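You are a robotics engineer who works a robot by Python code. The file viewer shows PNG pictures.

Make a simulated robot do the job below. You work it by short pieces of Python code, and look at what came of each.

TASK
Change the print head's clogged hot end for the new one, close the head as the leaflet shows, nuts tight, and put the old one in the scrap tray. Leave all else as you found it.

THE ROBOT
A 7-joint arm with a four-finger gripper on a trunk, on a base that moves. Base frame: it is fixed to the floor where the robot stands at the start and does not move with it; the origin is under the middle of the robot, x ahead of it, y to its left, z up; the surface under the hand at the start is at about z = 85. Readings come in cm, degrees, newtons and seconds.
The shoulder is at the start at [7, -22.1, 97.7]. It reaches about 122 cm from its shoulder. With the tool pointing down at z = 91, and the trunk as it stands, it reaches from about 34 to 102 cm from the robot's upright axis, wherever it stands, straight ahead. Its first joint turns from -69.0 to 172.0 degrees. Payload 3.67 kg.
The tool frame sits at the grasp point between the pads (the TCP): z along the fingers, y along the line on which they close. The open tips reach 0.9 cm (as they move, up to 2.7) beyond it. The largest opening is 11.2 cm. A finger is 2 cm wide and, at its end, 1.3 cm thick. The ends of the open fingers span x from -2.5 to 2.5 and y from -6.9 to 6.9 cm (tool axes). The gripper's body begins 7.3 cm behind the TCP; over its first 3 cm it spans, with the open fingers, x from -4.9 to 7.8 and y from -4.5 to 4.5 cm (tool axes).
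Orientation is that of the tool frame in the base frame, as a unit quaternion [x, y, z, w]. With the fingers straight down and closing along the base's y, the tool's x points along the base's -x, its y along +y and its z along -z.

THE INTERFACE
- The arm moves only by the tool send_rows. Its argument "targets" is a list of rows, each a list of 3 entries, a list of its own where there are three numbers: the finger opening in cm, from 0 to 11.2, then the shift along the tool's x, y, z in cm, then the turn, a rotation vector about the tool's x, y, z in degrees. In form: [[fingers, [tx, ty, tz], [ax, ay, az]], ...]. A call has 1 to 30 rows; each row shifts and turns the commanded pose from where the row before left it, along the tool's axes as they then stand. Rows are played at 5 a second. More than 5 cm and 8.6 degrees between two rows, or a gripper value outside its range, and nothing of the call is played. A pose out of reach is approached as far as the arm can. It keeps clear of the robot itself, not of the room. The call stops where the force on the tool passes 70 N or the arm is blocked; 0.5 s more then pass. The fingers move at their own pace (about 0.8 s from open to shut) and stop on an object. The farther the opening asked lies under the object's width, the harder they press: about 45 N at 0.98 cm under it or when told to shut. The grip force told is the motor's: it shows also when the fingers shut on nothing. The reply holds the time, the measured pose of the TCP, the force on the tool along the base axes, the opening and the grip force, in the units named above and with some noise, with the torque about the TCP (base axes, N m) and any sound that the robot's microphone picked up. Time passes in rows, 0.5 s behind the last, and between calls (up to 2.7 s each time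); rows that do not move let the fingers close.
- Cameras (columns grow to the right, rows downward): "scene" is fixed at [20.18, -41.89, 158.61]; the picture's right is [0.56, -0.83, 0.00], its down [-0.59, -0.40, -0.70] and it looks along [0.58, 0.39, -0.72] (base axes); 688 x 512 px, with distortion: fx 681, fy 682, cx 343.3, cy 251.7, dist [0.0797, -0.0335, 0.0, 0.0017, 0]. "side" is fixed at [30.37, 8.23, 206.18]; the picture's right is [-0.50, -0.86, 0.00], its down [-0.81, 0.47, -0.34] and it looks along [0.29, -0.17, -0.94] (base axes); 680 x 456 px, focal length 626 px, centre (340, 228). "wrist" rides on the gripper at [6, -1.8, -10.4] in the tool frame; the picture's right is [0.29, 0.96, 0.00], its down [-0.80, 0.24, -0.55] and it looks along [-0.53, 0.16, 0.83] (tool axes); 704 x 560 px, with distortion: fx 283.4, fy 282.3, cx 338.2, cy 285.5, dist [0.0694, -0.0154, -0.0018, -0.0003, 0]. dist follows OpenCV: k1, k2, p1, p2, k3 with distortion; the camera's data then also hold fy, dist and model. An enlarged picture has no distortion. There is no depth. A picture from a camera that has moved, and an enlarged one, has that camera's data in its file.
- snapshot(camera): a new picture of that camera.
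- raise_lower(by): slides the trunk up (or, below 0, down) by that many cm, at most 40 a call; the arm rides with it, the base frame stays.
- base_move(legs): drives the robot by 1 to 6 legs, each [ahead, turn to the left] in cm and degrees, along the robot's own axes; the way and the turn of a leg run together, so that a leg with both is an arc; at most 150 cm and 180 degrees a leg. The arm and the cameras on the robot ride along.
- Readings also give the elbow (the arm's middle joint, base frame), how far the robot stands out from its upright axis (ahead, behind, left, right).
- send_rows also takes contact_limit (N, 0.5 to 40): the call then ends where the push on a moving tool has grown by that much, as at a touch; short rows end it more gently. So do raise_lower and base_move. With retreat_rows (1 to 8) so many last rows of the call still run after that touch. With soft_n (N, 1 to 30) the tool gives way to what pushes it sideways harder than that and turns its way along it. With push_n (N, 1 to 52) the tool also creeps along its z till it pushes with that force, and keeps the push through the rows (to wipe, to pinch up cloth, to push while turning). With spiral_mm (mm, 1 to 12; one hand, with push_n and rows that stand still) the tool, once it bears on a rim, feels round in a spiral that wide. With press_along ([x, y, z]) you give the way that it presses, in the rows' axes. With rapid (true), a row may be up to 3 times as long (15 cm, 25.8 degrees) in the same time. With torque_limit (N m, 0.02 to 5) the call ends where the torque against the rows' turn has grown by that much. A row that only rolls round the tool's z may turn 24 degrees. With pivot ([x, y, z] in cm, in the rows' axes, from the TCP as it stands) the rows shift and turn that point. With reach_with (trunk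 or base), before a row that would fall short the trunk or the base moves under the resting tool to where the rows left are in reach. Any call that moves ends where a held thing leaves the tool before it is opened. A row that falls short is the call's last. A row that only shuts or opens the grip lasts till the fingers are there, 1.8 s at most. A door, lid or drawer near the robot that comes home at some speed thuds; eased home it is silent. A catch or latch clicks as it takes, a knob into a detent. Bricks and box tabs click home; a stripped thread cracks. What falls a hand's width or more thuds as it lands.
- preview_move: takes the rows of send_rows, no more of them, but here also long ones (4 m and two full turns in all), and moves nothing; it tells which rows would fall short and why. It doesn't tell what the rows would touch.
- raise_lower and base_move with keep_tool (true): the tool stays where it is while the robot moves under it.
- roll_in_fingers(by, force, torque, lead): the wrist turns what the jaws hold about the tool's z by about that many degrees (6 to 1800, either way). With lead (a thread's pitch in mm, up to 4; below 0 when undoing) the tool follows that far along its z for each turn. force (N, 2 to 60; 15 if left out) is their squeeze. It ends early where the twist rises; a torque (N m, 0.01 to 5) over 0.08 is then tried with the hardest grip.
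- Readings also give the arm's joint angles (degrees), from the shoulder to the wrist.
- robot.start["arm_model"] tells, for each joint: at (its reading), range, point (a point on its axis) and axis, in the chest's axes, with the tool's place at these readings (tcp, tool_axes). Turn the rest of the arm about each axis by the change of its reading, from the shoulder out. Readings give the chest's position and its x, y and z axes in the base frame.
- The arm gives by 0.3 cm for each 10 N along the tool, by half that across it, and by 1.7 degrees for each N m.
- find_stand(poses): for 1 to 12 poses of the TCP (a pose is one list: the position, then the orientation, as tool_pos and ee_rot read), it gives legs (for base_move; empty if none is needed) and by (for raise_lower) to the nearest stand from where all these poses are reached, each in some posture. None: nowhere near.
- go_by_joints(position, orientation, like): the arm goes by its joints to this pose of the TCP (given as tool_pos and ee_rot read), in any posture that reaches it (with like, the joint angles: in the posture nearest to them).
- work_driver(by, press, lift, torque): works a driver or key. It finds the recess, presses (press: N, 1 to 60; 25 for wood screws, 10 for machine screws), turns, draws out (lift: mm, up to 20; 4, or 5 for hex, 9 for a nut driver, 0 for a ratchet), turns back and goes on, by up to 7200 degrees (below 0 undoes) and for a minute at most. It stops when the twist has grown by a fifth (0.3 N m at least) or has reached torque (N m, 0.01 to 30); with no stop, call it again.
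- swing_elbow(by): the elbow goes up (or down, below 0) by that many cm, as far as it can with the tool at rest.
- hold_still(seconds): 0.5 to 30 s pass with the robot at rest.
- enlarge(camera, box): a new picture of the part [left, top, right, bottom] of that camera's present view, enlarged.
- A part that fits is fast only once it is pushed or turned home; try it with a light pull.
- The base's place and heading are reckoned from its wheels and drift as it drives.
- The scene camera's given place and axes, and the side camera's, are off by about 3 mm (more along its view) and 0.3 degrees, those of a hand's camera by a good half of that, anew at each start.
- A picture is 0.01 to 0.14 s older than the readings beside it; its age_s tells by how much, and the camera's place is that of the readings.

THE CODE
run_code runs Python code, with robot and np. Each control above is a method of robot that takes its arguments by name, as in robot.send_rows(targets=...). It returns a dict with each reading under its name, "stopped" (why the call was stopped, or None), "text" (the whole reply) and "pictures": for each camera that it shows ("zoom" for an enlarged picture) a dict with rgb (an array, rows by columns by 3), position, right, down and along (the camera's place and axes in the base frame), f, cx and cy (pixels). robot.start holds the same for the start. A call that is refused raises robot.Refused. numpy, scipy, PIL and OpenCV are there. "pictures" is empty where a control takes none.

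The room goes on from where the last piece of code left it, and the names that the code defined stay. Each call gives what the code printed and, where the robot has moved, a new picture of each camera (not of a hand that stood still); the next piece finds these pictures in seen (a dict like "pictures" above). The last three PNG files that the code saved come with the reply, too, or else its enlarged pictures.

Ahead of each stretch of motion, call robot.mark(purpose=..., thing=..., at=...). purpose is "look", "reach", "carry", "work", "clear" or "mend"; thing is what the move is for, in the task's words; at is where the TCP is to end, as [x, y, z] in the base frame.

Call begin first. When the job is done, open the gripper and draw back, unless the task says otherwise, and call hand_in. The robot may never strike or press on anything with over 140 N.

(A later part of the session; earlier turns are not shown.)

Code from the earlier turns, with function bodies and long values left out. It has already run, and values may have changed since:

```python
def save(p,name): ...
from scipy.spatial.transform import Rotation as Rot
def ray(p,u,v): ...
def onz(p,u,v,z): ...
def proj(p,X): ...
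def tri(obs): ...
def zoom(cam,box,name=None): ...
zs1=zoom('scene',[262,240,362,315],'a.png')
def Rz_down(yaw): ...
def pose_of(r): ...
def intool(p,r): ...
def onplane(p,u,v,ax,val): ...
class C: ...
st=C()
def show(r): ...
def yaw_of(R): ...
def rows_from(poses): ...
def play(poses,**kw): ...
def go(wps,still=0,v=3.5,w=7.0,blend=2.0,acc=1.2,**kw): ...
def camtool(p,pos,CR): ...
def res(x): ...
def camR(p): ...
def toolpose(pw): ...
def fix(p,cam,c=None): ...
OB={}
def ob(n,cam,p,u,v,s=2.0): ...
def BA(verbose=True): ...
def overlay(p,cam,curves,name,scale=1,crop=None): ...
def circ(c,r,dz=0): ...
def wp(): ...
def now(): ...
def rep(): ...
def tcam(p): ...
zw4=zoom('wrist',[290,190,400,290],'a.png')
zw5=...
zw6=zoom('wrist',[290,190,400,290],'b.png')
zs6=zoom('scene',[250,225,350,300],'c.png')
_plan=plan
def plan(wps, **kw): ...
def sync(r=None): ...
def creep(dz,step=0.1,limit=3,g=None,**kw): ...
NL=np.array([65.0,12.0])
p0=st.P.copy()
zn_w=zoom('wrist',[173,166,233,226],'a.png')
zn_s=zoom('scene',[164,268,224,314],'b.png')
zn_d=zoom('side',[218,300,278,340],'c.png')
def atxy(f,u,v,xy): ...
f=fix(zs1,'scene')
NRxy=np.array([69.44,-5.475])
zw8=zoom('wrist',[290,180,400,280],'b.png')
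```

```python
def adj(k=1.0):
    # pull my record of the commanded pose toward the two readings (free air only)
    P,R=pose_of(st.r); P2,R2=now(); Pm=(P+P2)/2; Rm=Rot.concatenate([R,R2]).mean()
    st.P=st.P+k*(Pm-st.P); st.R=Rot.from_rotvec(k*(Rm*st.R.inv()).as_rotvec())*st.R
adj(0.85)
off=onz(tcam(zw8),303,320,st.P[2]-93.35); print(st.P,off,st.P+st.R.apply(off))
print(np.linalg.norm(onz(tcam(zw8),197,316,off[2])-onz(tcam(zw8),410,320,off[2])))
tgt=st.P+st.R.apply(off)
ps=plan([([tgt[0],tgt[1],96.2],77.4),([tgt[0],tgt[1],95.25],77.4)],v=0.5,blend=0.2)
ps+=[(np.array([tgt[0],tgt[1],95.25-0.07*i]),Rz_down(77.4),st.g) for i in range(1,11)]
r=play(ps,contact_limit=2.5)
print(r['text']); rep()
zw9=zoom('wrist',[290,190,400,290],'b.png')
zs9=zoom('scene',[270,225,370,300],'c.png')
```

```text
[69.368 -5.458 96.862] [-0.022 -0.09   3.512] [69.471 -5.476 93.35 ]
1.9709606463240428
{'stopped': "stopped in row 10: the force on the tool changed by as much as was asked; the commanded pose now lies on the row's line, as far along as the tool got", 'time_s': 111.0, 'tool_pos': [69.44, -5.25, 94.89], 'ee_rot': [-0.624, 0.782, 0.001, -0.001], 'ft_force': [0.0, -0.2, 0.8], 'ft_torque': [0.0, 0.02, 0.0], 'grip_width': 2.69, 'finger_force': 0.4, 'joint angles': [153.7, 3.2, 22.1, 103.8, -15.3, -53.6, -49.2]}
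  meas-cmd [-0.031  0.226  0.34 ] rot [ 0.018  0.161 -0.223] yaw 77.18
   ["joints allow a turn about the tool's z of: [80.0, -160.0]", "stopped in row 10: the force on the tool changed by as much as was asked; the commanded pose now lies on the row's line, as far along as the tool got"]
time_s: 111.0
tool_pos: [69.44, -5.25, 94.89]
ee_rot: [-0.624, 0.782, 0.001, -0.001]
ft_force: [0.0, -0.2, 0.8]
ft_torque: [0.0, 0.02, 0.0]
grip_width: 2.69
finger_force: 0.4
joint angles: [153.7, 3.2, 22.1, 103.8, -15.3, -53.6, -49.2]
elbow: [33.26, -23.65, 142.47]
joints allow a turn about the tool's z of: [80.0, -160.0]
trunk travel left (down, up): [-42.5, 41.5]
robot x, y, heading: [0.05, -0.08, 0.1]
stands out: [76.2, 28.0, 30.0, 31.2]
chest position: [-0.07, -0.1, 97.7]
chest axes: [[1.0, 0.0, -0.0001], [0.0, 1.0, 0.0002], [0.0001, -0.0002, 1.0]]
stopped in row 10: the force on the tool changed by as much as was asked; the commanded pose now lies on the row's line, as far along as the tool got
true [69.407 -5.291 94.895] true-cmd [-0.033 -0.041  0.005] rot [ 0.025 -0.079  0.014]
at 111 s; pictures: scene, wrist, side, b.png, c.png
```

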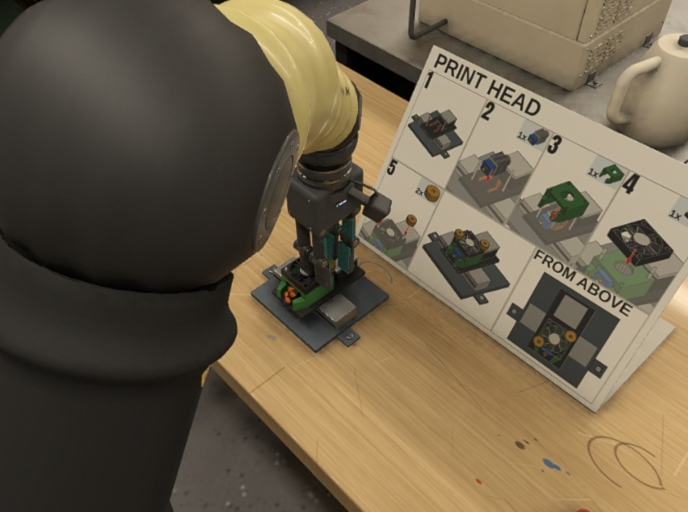

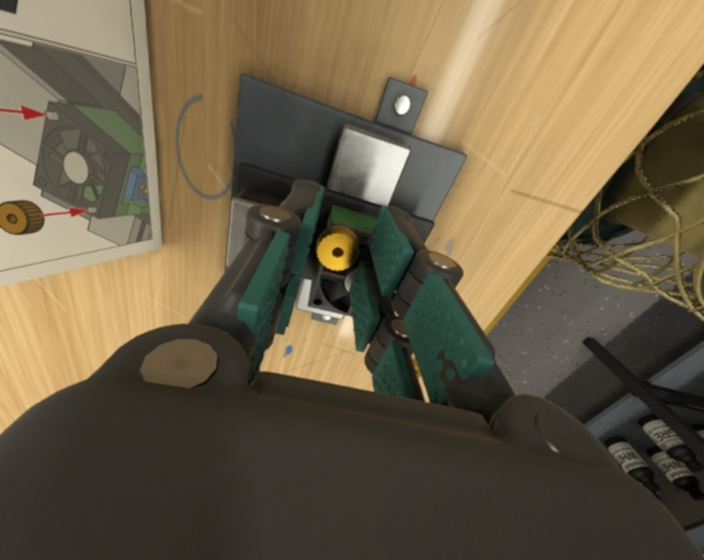

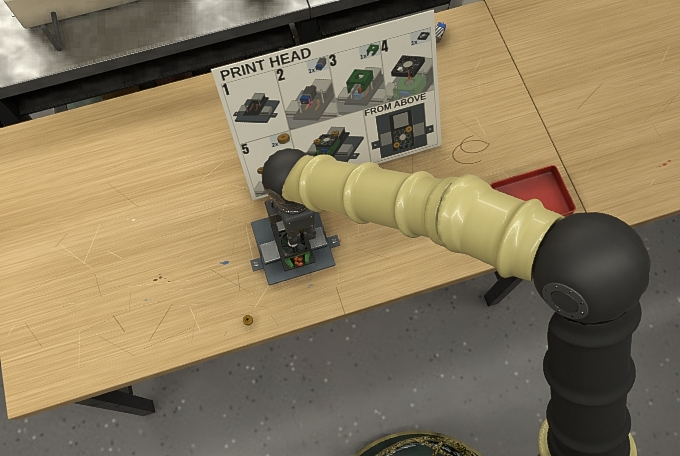

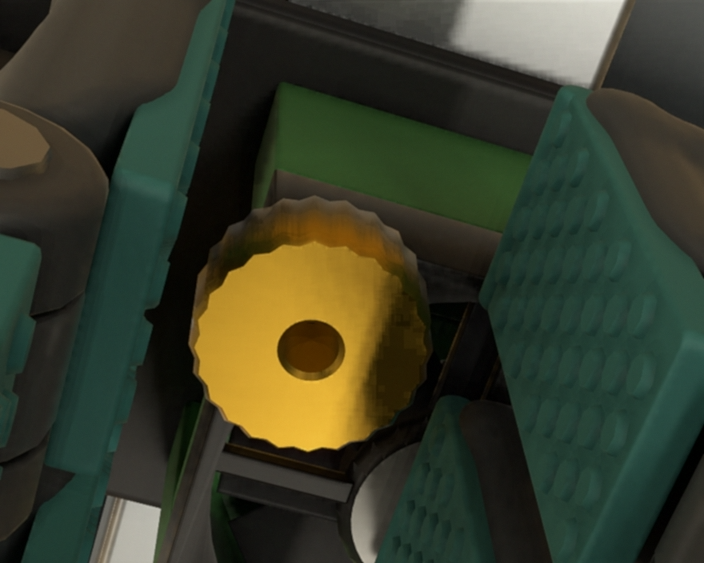

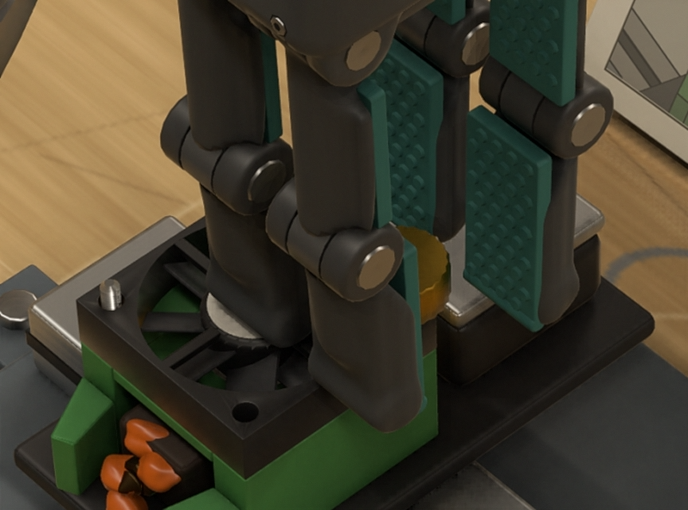

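```python
sync()
for zt in (1.4,1.5,1.6): print(zt,onz(tcam(zw9),311,350,zt),np.linalg.norm(onz(tcam(zw9),191,346,zt)-onz(tcam(zw9),431,350,zt)))
off=onz(tcam(zw9),311,350,1.5)
Pn=st.P+st.R.apply([off[0],off[1],-0.12]); print(Pn)
robot.mark(purpose='work',thing='rear nut',at=[float(x) for x in Pn])
R_=Rz_down(77.4)
r=play([(Pn,R_,2.7),(Pn,R_,2.2),(Pn,R_,1.4),(Pn,R_,1.4),(Pn,R_,1.4)])
rep()
zw10=zoom('wrist',[290,190,400,290],'a.png')
```

```text
sync [69.44 -5.25 94.89] [69.407 -5.291 94.895] 77.18361550556841 [-0.002  0.001 -1.   ]
1.4 [ 0.176 -0.065  1.4  ] 1.9496064107889777
1.5 [ 0.128 -0.051  1.5  ] 1.9662668559724408
1.6 [ 0.079 -0.037  1.6  ] 1.9829273011559045
[69.445 -5.406 95.013]
{'stopped': None, 'time_s': 112.6, 'tool_pos': [69.51, -5.45, 95.06], 'ee_rot': [-0.628, 0.778, 0.001, -0.001], 'ft_force': [-0.4, -0.3, -1.0], 'ft_torque': [-0.03, 0.01, 0.01], 'grip_width': 1.77, 'finger_force': 12.8, 'joint angles': [153.7, 3.4, 22.2, 103.8, -15.5, -53.7, -49.6]}
  meas-cmd [ 0.065 -0.044  0.047] rot [0.018 0.161 0.421] yaw 77.82
   ['mean force: [-0.46, -0.54, 0.04]', "joints allow a turn about the tool's z of: [80.0, -160.0]"]
true [69.464 -5.396 94.946] true-cmd [ 0.018  0.01  -0.066] rot [0.039 0.227 0.315]
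at 113 s; pictures: scene, wrist, side, a.png
```

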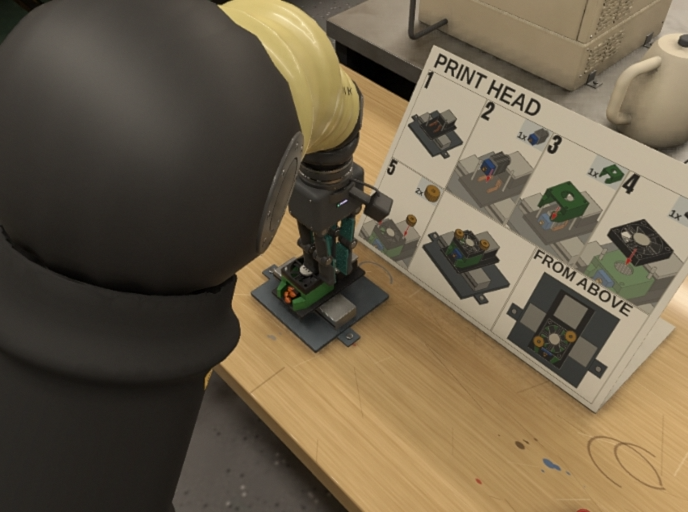

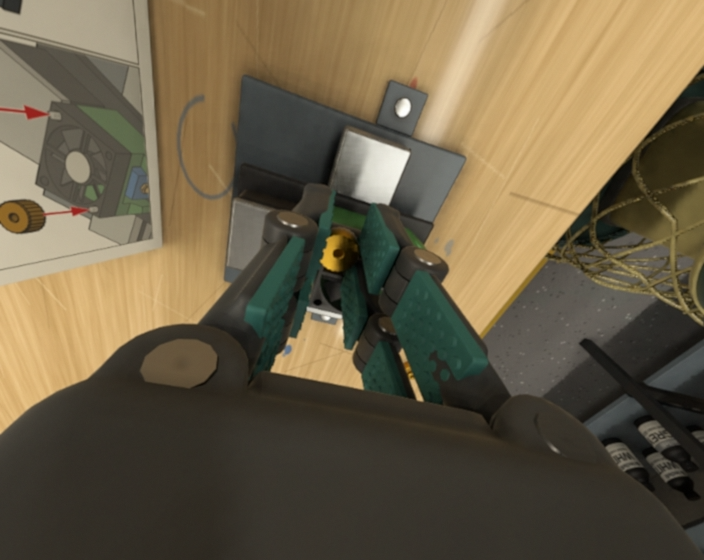

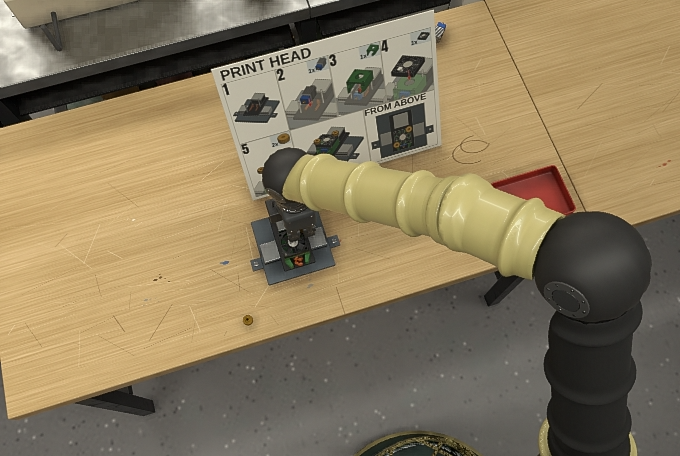

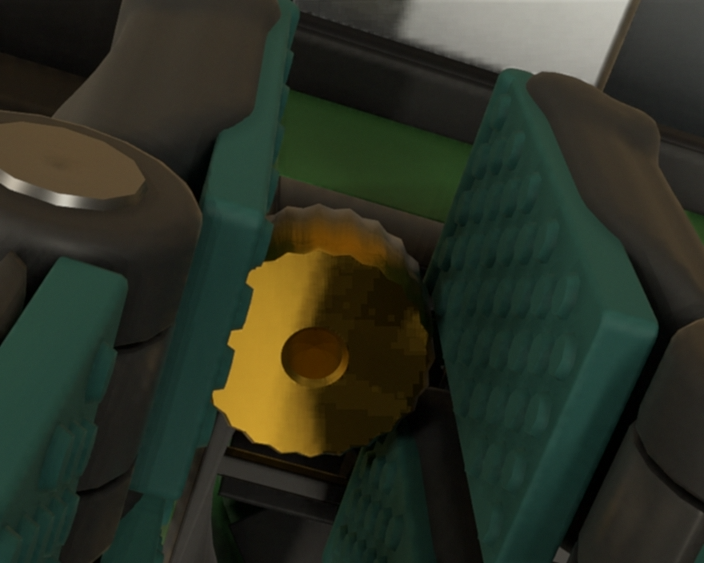

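```python
PnutR=np.array([69.46,-5.42,95.01])
r=robot.roll_in_fingers(by=-1800,force=20,torque=0.6,lead=-0.7); st.r=r; print(r['text'])
zw11=zoom('wrist',[290,190,400,290],'b.png')
zs11=zoom('scene',[270,225,370,300],'c.png')
```

```text
time_s: 183.3
tool_pos: [69.34, -5.55, 95.21]
ee_rot: [0.94, 0.341, 0.003, 0.0]
ft_force: [-0.7, 0.8, 0.1]
mean force: [-0.23, 0.31, -0.32]
ft_torque: [0.0, 0.01, -0.03]
grip_width: 2.6
finger_force: 0.1
joint angles: [137.8, 25.2, 49.9, 104.0, -50.1, -69.4, -164.0]
elbow: [41.0, -41.89, 131.81]
trunk travel left (down, up): [-42.5, 41.5]
robot x, y, heading: [0.05, -0.08, 0.1]
stands out: [75.5, 28.0, 30.0, 51.0]
chest position: [-0.06, -0.12, 97.7]
chest axes: [[1.0, 0.0, -0.0002], [0.0, 1.0, 0.0003], [0.0002, -0.0003, 1.0]]
fingers rolled: -1040.0
strokes: 7
at 183 s; pictures: scene, wrist, side, b.png, c.png
```

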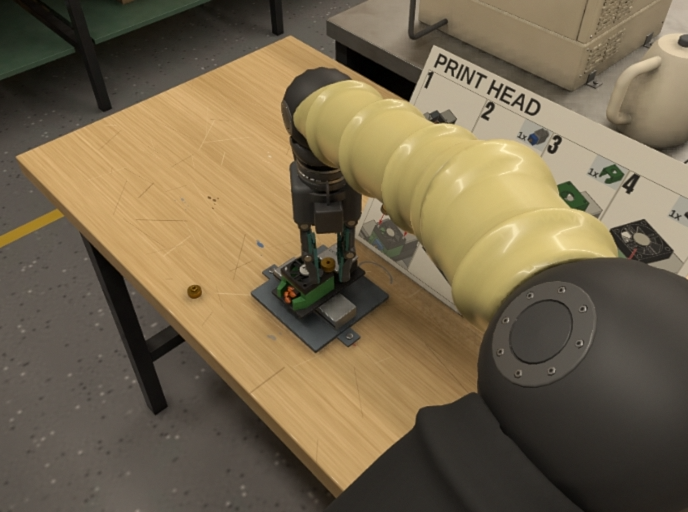

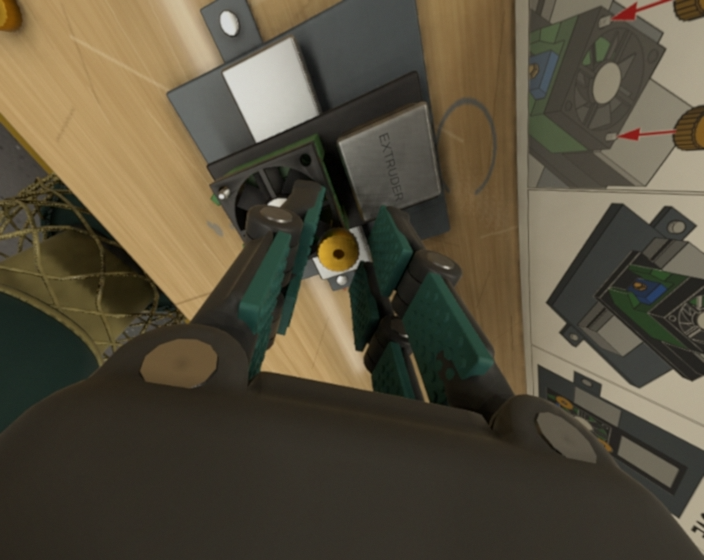

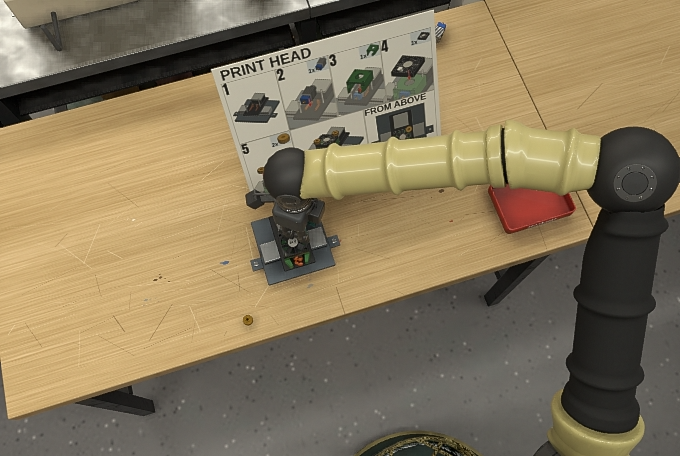

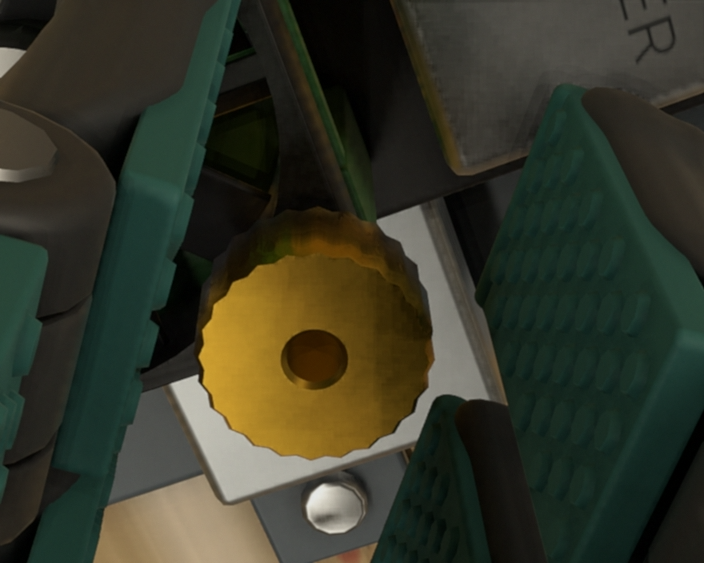

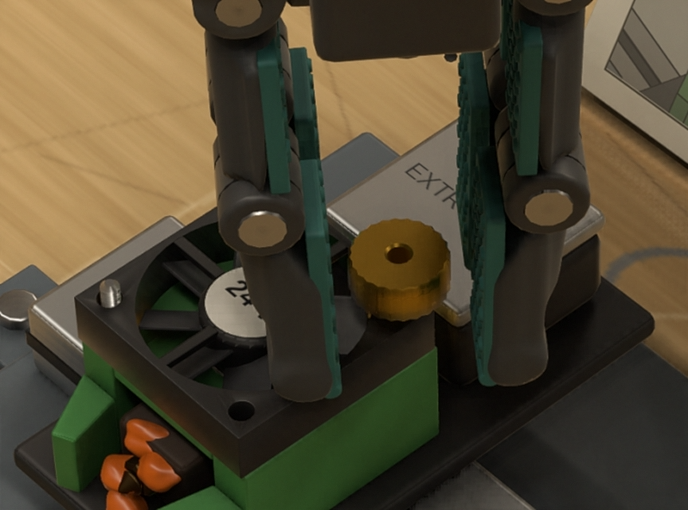

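```python
r=robot.roll_in_fingers(by=-1080,force=20,torque=0.6,lead=-0.7); st.r=r; print(r['text'])
zw12=zoom('wrist',[290,190,400,290],'b.png')
zs12=zoom('scene',[270,225,370,300],'c.png')
```

```text
time_s: 222.3
tool_pos: [69.4, -5.5, 95.7]
ee_rot: [0.965, 0.264, 0.003, -0.001]
ft_force: [-0.6, 0.4, -0.6]
ft_torque: [-0.05, 0.01, 0.01]
grip_width: 1.66
finger_force: 44.7
joint angles: [139.0, 24.6, 48.7, 103.8, -48.6, -68.9, -155.9]
elbow: [40.64, -41.28, 132.66]
trunk travel left (down, up): [-42.5, 41.5]
robot x, y, heading: [0.05, -0.08, 0.1]
stands out: [75.9, 28.0, 30.0, 50.5]
chest position: [-0.06, -0.11, 97.7]
chest axes: [[1.0, 0.0, -0.0002], [0.0, 1.0, 0.0003], [0.0002, -0.0003, 1.0]]
fingers rolled: -530.0
strokes: 4
stopped: it has come off its thread and is still held
at 222 s; pictures: scene, wrist, side, b.png, c.png
```

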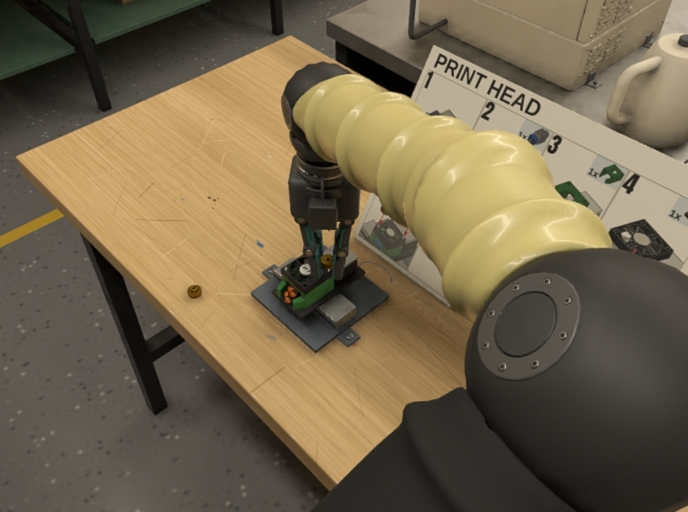

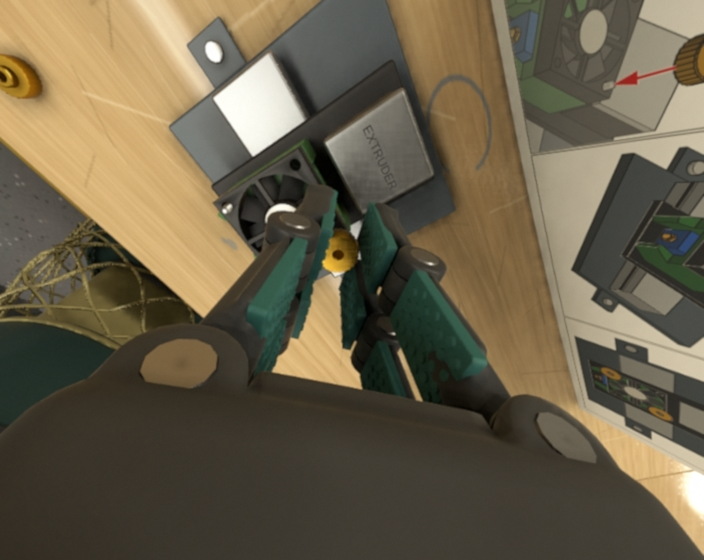

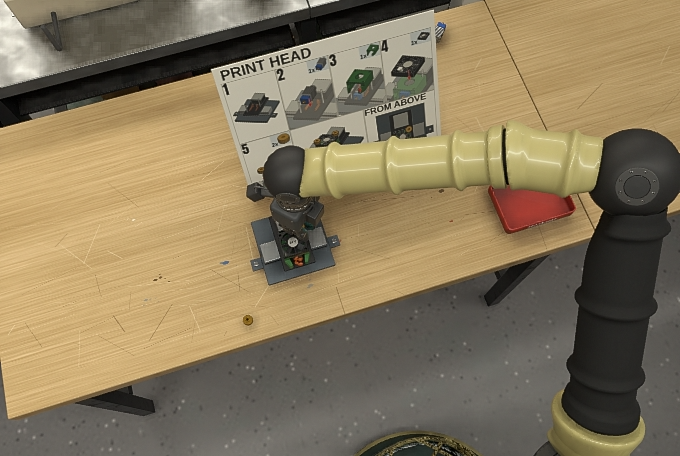

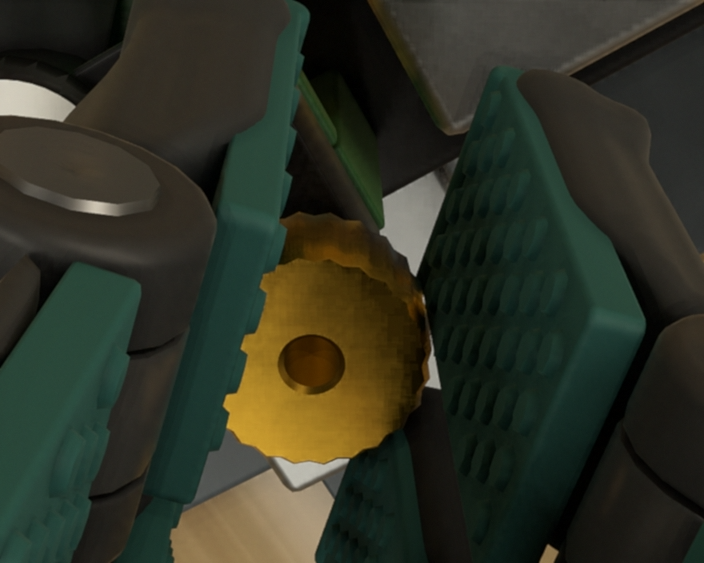

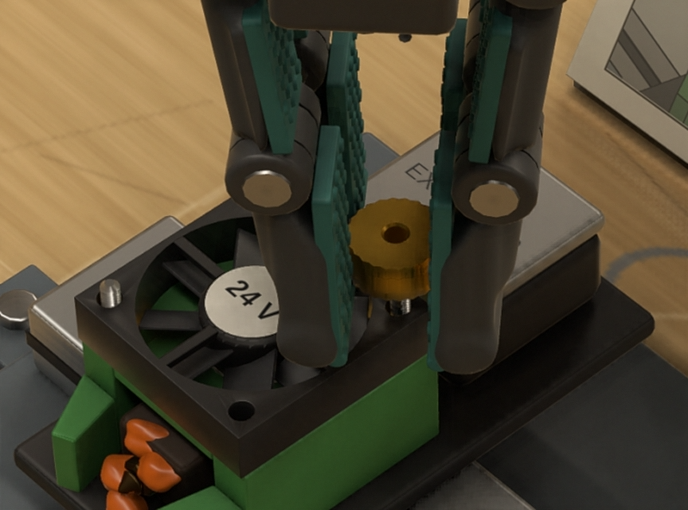

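```python
sync(); st.g=1.2
Fc=np.array([67.93,-3.06]); YAW=-12.5
ea=np.array([np.cos(np.radians(YAW)),np.sin(np.radians(YAW))]); eb=np.array([-ea[1],ea[0]])
def H(a,b,z): return np.r_[Fc+a*ea+b*eb,z]
NRt=H(5,-14,87.7)
robot.mark(purpose='carry',thing='rear nut',at=[float(x) for x in NRt])
p0=st.P.copy()
r=play([(p0,st.R,1.2)]+plan([(p0+[0,0,1.5],None,1.2)],v=0.7))
zw13=zoom('wrist',[290,190,400,290],'b.png')
```

```text
sync [69.4 -5.5 95.7] [69.423 -5.618 95.773] -149.48143175347892 [ 0.005  0.004 -1.   ]
{'stopped': None, 'time_s': 223.5, 'tool_pos': [69.39, -5.43, 97.36], 'ee_rot': [0.965, 0.264, 0.003, -0.001], 'ft_force': [0.9, 0.8, 1.2], 'ft_torque': [-0.02, 0.01, 0.01], 'grip_width': 1.67, 'finger_force': 15.5, 'joint angles': [139.8, 24.7, 49.3, 103.0, -47.6, -70.2, -156.4]}
  meas-cmd [-0.021  0.129  0.124] rot [-0.027 -0.037  0.082] yaw -149.4
   ["joints allow a turn about the tool's z of: [220.0, -20.0]"]
at 224 s; pictures: scene, wrist, side, b.png
```

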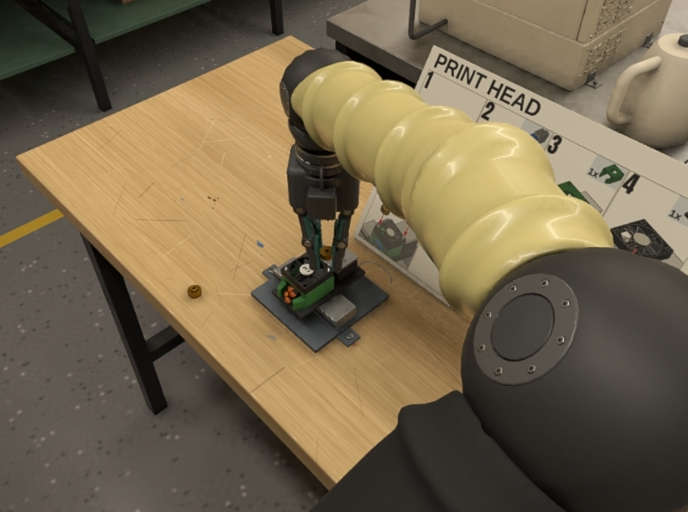

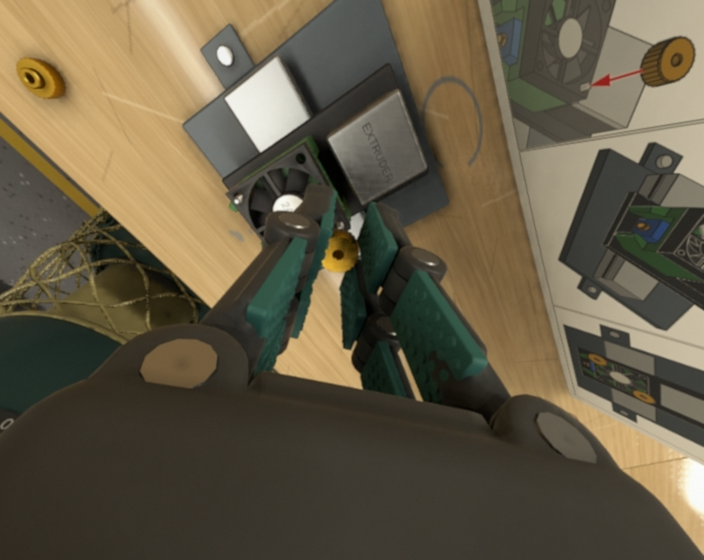

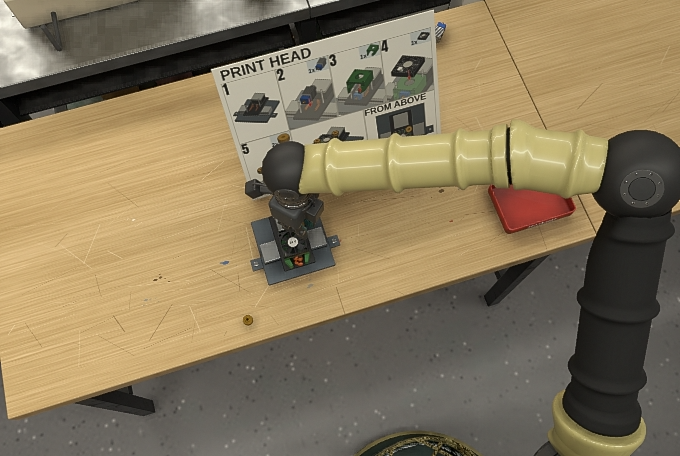

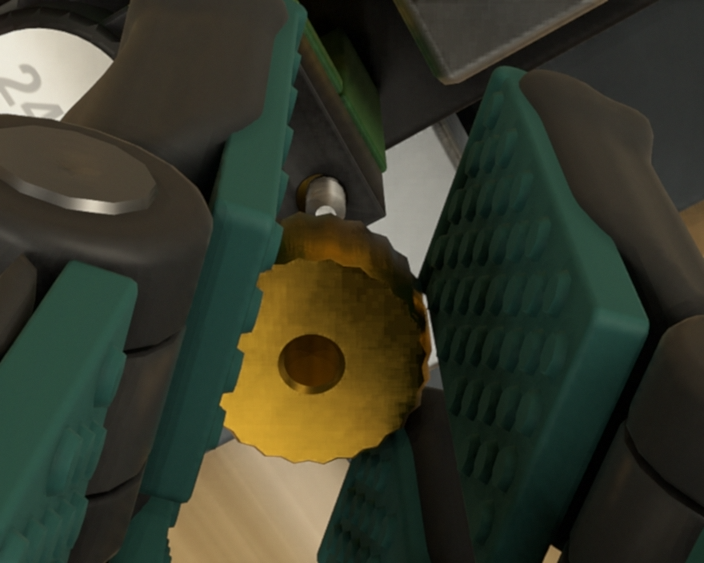

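```python
adj(0.5)
r=go([([*NRt[:2],96.5],140),([*NRt[:2],88.5],100,None,2.0)],w=8.0,blend=4.0)
assert not r['stopped']
adj(0.6)
r=creep(-1.2,step=0.08,limit=2.5)
rep()
zw14=zoom('wrist',[290,190,400,290],'b.png')
```

```text
{'stopped': None, 'time_s': 227.8, 'tool_pos': [69.76, -18.03, 88.57], 'ee_rot': [0.767, -0.642, 0.0, 0.001], 'ft_force': [-0.5, -0.1, 0.1], 'ft_torque': [0.01, 0.03, 0.0], 'grip_width': 1.67, 'finger_force': 16.1, 'joint angles': [149.6, 16.4, 19.0, 108.7, -31.3, -50.1, -69.6]}
  meas-cmd [-0.021 -0.22   0.07 ] rot [-0.088  0.074  0.139] yaw 100.14
   ["joints allow a turn about the tool's z of: [140.0, -130.0]"]
{'stopped': "stopped in row 11: the force on the tool changed by as much as was asked; the commanded pose now lies on the row's line, as far along as the tool got", 'time_s': 230.6, 'tool_pos': [69.88, -17.85, 87.84], 'ee_rot': [0.767, -0.641, 0.002, 0.002], 'ft_force': [-0.7, -0.7, 0.6], 'ft_torque': [-0.04, 0.03, -0.01], 'grip_width': 1.67, 'finger_force': 15.8, 'joint angles': [149.1, 16.2, 18.8, 108.9, -31.6, -49.3, -69.5]}
  meas-cmd [0.11  0.069 0.534] rot [-0.227 -0.06   0.192] yaw 100.23
   ["joints allow a turn about the tool's z of: [140.0, -130.0]", "stopped in row 11: the force on the tool changed by as much as was asked; the commanded pose now lies on the row's line, as far along as the tool got"]
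true [ 69.885 -17.797  87.825] true-cmd [ 0.005  0.053 -0.015] rot [ 0.043  0.065 -0.141]
at 231 s; pictures: scene, wrist, side, b.png
```

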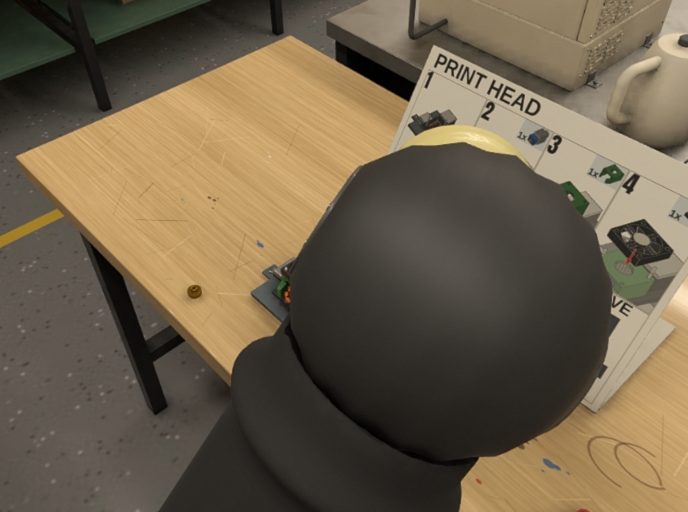

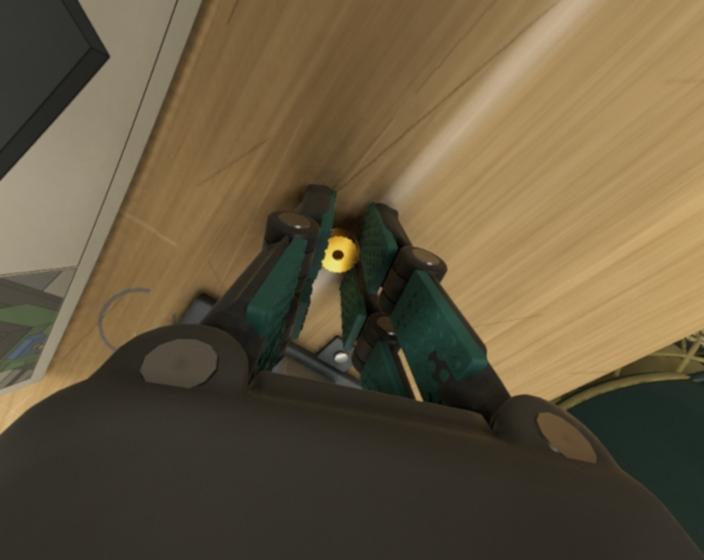

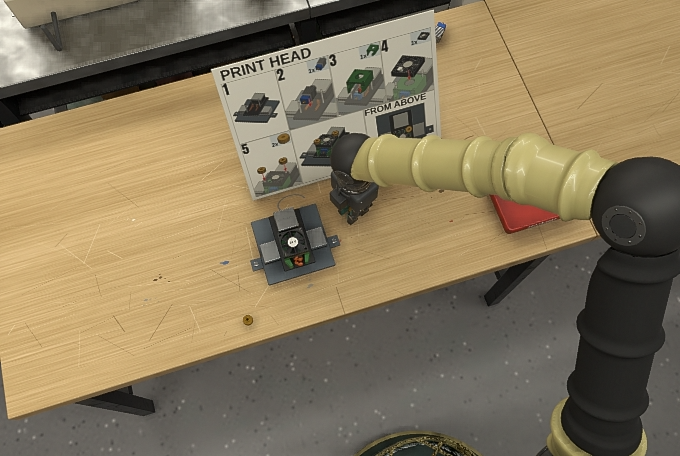

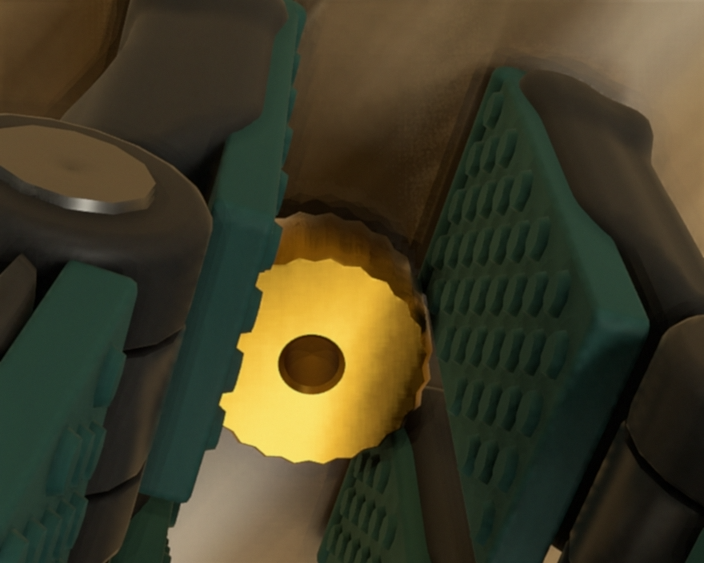

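```python
sync(); NRt=st.P.copy(); NRyaw=yaw_of(st.R)
robot.mark(purpose='clear',thing='rear nut',at=[float(NRt[0]),float(NRt[1]),92.0])
r=play([(st.P+[0,0,0.02],st.R,2.2),(st.P+[0,0,0.04],st.R,3.0)]+[(st.P+[0,0,z],st.R,3.0) for z in (0.3,1.0,2.2)])
robot.mark(purpose='reach',thing='fan',at=[67.93,-3.06,93.7])
r=go([([NRt[0],NRt[1]+1,97.5],70,3.0),([*Fc,98.2],-5,6.2),([*Fc,96.3],YAW)],w=8.2,blend=3.0,still=1)
rep()
zw15=zoom('wrist',[250,150,430,340],'a.png')
zw15b=zoom('wrist',[275,190,405,320],'b.png')
zs15=zoom('scene',[260,225,360,300],'c.png')
```

```text
sync [ 69.88 -17.85  87.84] [ 69.885 -17.797  87.825] 100.15674941441264 [-0.    -0.005 -1.   ]
{'stopped': None, 'time_s': 232.4, 'tool_pos': [69.75, -17.73, 89.89], 'ee_rot': [0.767, -0.641, 0.001, 0.002], 'ft_force': [0.3, -0.1, 0.5], 'ft_torque': [0.06, -0.01, -0.02], 'grip_width': 3.0, 'finger_force': 0.0, 'joint angles': [150.6, 16.6, 19.3, 108.5, -30.9, -51.4, -69.9]}
  meas-cmd [-0.132  0.094 -0.142] rot [0.052 0.055 0.07 ] yaw 100.23
   ["joints allow a turn about the tool's z of: [140.0, -120.0]"]
{'stopped': None, 'time_s': 236.4, 'tool_pos': [67.88, -3.11, 96.41], 'ee_rot': [0.108, 0.994, 0.003, -0.001], 'ft_force': [-0.2, 0.0, 0.0], 'ft_torque': [-0.01, -0.02, 0.0], 'grip_width': 6.24, 'finger_force': 0.2, 'joint angles': [159.3, -9.0, 14.0, 104.6, 4.4, -53.2, 26.1]}
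  meas-cmd [-0.05 -0.05  0.11] rot [0.354 0.076 0.098] yaw -12.4
   ["joints allow a turn about the tool's z of: [20.0, -250.0]"]
true [67.863 -3.04  96.525] true-cmd [-0.067  0.02   0.225] rot [ 0.238 -0.026  0.045]
at 236 s; pictures: scene, wrist, side, a.png, b.png, c.png
```

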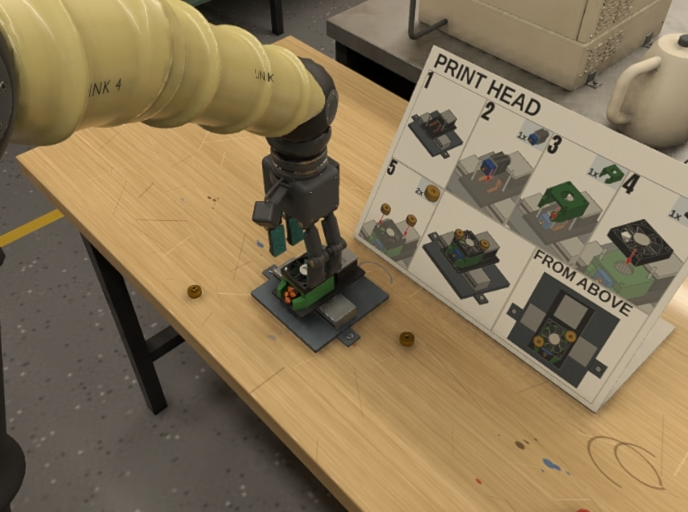

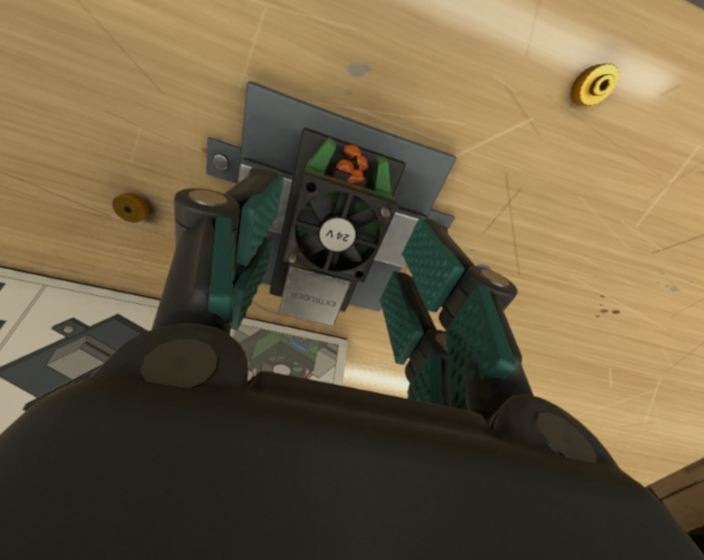

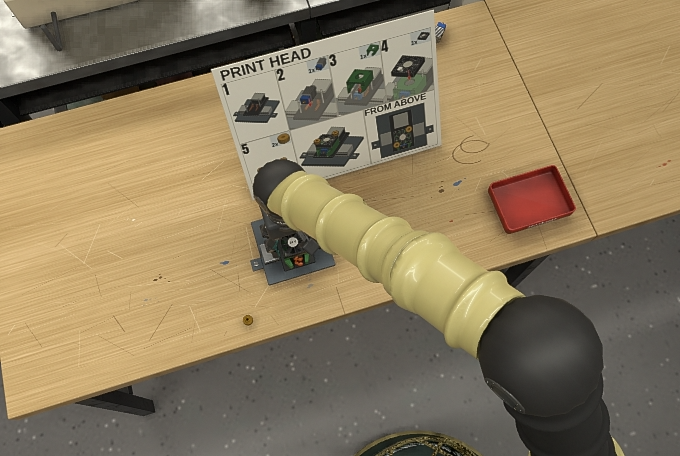

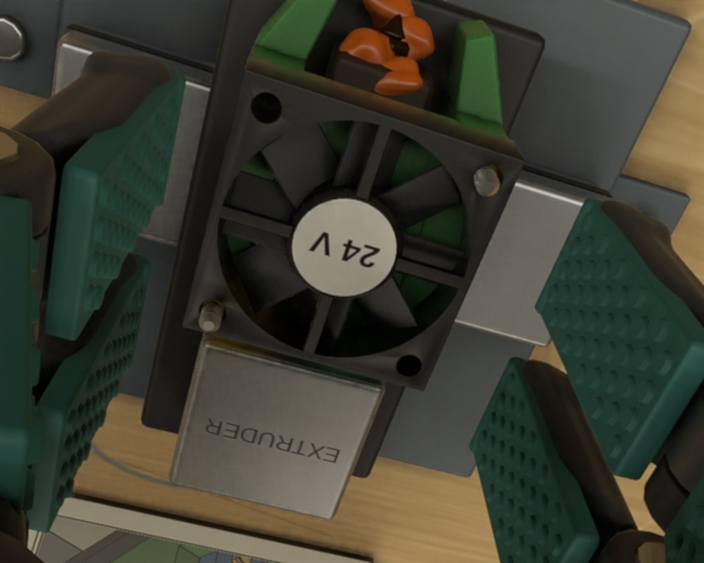

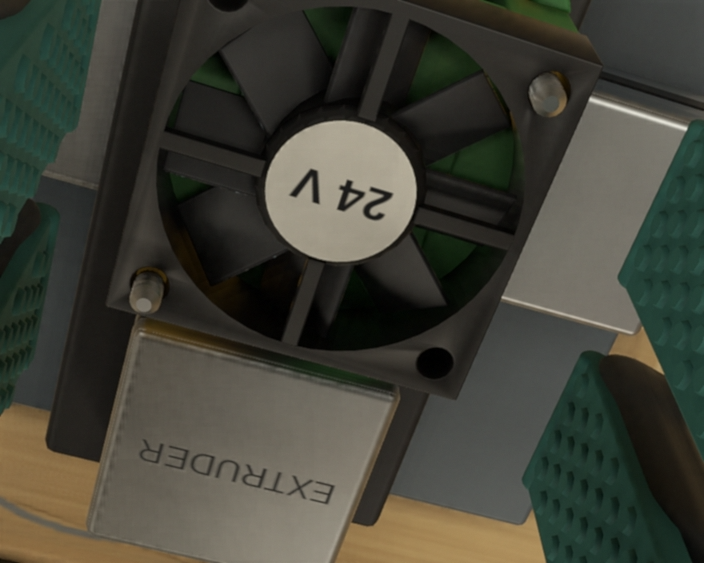

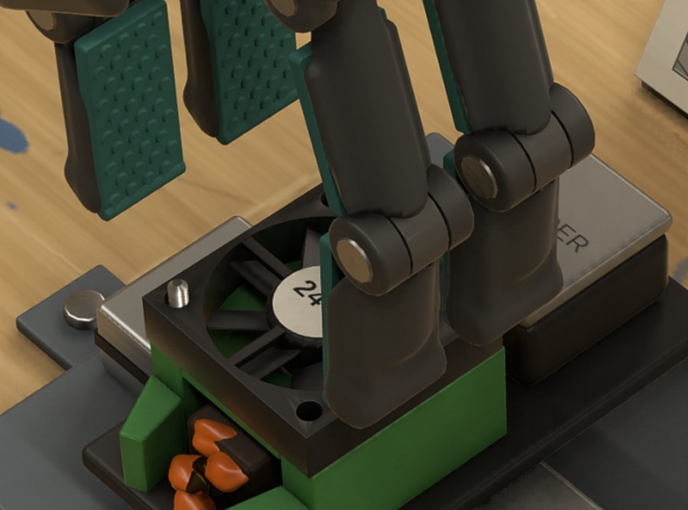

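```python
adj(0.8); print(st.P,yaw_of(st.R),st.R.apply([0,0,1]))
t=tcam(zw15)
for zt in (st.P[2]-92.2,):
    pts={n:onz(t,*uv,zt) for n,uv in dict(hF=(266,107),hB=(409,365),lab=(344,247),cFR=(246,69),cFL=(523,161),cBL=(426,390),cBR=(183,327)).items()}
    print(pts); print(np.linalg.norm(pts['hF']-pts['hB']))
    for a,b in [('cFR','cFL'),('cBR','cBL'),('cFR','cBR'),('cFL','cBL')]:
        d=pts[b]-pts[a]; print(a,b,np.linalg.norm(d),np.degrees(np.arctan2(d[1],d[0])))
    c=(pts['cFR']+pts['cFL']+pts['cBL']+pts['cBR'])/4; print(c,st.P+st.R.apply(c))
for uv in [(587,198),(536,309),(513,357),(470,447)]: print(onplane(t,*uv,1,6.22/2+0.04))
print(onplane(t,185,76,1,-6.22/2-0.04))
for uv in [(508,69),(428,290)]: print(onplane(tcam(zw4),*uv,1,1.76/2+0.04))
tb=tcam(zw15b); print(onz(tb,146,305,st.P[2]-92.75),onz(tb,547,103,st.P[2]-92.75))
# fan side heights from the scene camera
f=fix(zs15,'scene'); c=onz(f,306,440,92.2); print(c,atxy(f,309,478,c),atxy(f,506,347,onz(f,503,311,92.2)))
```

```text
[67.883 -3.072 96.434] -12.44273814187638 [-0.     0.004 -1.   ]
{'hF': array([ 1.872, -1.97 ,  4.234]), 'hB': array([-2.206,  1.979,  4.234]), 'lab': array([-0.156,  0.003,  4.234]), 'cFR': array([ 2.368, -2.428,  4.234]), 'cFL': array([2.274, 2.513, 4.234]), 'cBL': array([-2.67 ,  2.507,  4.234]), 'cBR': array([-2.667, -2.518,  4.234])}
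5.676679200474897
cFR cFL 4.941317866251655 91.08291009779211
cBR cBL 5.0246535239834165 90.03024139267734
cFR cBR 5.035471968513641 -178.97208202737903
cFL cBL 4.943930418052303 -179.92911170525088
[-0.174  0.019  4.234] [68.055 -3.074 92.2  ]
[2.487 3.15  2.377]
[0.514 3.15  2.301]
[-0.458  3.15   2.304]
[-2.484  3.15   2.306]
[ 2.481 -3.15   2.336]
[2.453 0.92  2.693]
[0.445 0.92  2.609]
[-2.171 -2.006  3.684] [1.821 1.931 3.684]
[64.92  -4.885 92.2  ] [64.925 -4.891 91.097] [69.751 -6.116 91.159]
at 236 s; pictures: none, as the robot has not moved
```

```python
c=st.P+st.R.apply([-0.165,-0.01,4.2]); FANG=np.array([c[0],c[1],93.78]); FY=-12.4
r=go([([c[0],c[1],95.6],FY),(FANG,FY)],v=1.0,blend=0.3,contact_limit=5)
assert not r['stopped']
r=play([(FANG,st.R,5.4),(FANG,st.R,4.5),(FANG,st.R,4.5),(FANG,st.R,4.5)])
rep()
zw16=zoom('wrist',[260,170,420,330],'a.png')
zs16=zoom('scene',[260,235,360,310],'c.png')
```

```text
{'stopped': None, 'time_s': 237.8, 'tool_pos': [68.07, -3.05, 93.8], 'ee_rot': [0.108, 0.994, 0.003, -0.001], 'ft_force': [1.1, -0.6, 1.2], 'ft_torque': [0.02, 0.01, 0.01], 'grip_width': 6.24, 'finger_force': 0.1, 'joint angles': [157.5, -9.4, 13.8, 105.5, 4.5, -50.5, 25.9]}
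  meas-cmd [0.029 0.05  0.02 ] rot [ 0.354  0.077 -0.002] yaw -12.4
   ["joints allow a turn about the tool's z of: [20.0, -250.0]"]
{'stopped': None, 'time_s': 239.2, 'tool_pos': [68.06, -3.03, 93.81], 'ee_rot': [0.108, 0.994, 0.003, -0.001], 'ft_force': [0.1, -0.1, 0.9], 'ft_torque': [-0.03, 0.02, -0.04], 'grip_width': 5.06, 'finger_force': 19.3, 'joint angles': [157.5, -9.4, 13.8, 105.5, 4.5, -50.5, 25.9]}
  meas-cmd [0.019 0.07  0.03 ] rot [ 0.354  0.077 -0.002] yaw -12.4
   ['mean force: [-0.02, -0.18, 0.24]', "joints allow a turn about the tool's z of: [20.0, -250.0]"]
true [68.071 -3.06  93.713] true-cmd [ 0.03   0.04  -0.067] rot [ 0.336  0.096 -0.032]
at 239 s; pictures: scene, wrist, side, a.png, c.png
```

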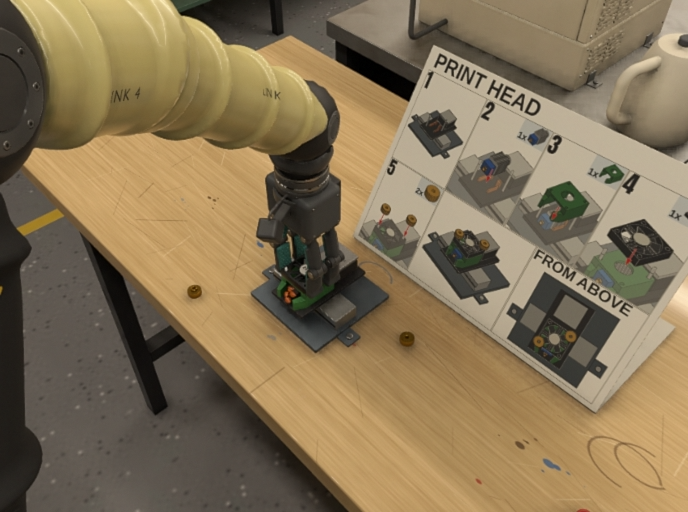

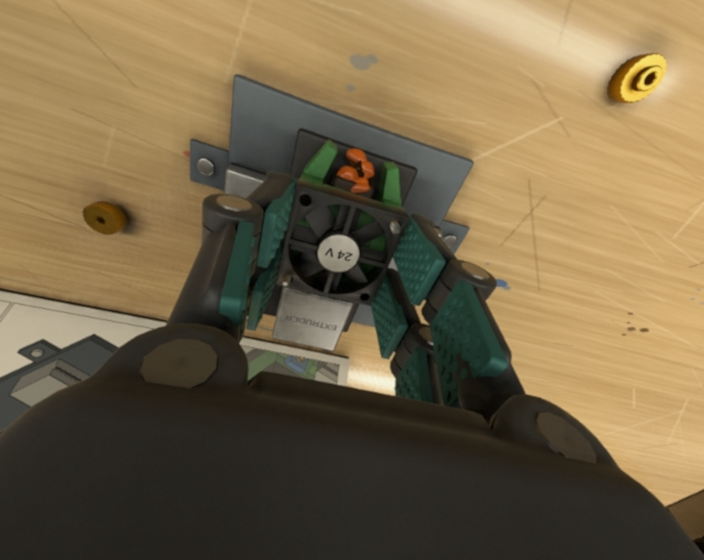

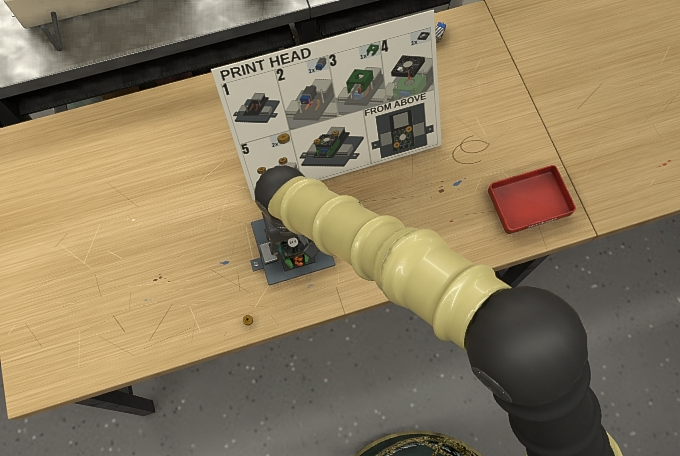

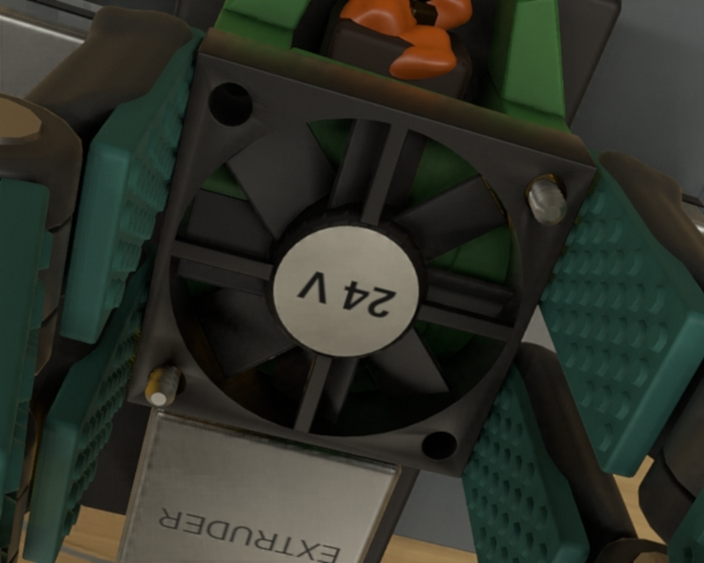

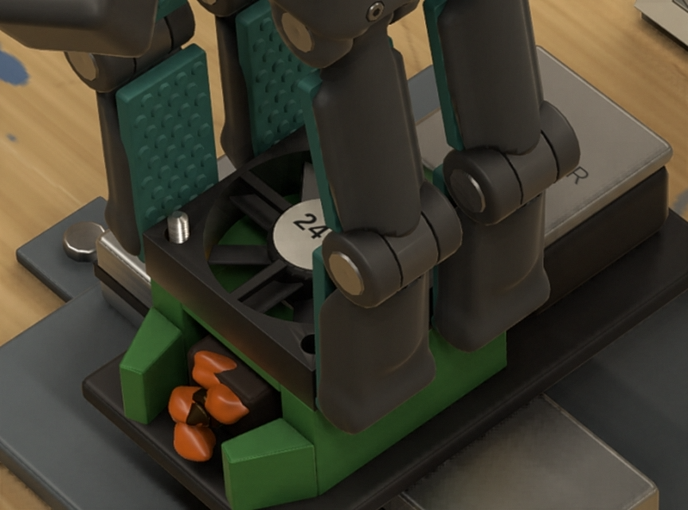

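```python
adj(0.8); FANG=st.P.copy(); FANR=st.R; print(FANG)
FT=H(-4,-16,87.75)
robot.mark(purpose='carry',thing='fan',at=[float(x) for x in FT])
r=go([(FANG+[0,0,2.4],None,None)],v=0.6,contact_limit=8)
rep(); FANUP=st.P.copy()
zw17=zoom('wrist',[260,170,420,330],'a.png'); ref_fan_up=wp()
zs17=zoom('scene',[260,225,360,300],'c.png')
```

```text
[68.06  -3.056 93.765]
{'stopped': None, 'time_s': 240.7, 'tool_pos': [68.04, -3.02, 95.97], 'ee_rot': [0.108, 0.994, 0.003, -0.001], 'ft_force': [0.7, -0.2, -0.6], 'ft_torque': [0.0, -0.02, -0.01], 'grip_width': 5.06, 'finger_force': 19.3, 'joint angles': [158.9, -9.0, 13.9, 104.4, 4.4, -53.0, 26.0]}
  meas-cmd [-0.02   0.036 -0.195] rot [0.078 0.008 0.012] yaw -12.4
   ["joints allow a turn about the tool's z of: [20.0, -250.0]"]
true [68.13  -3.101 96.063] true-cmd [ 0.069 -0.045 -0.102] rot [-0.01  -0.074 -0.097]
at 241 s; pictures: scene, wrist, side, a.png, c.png
```

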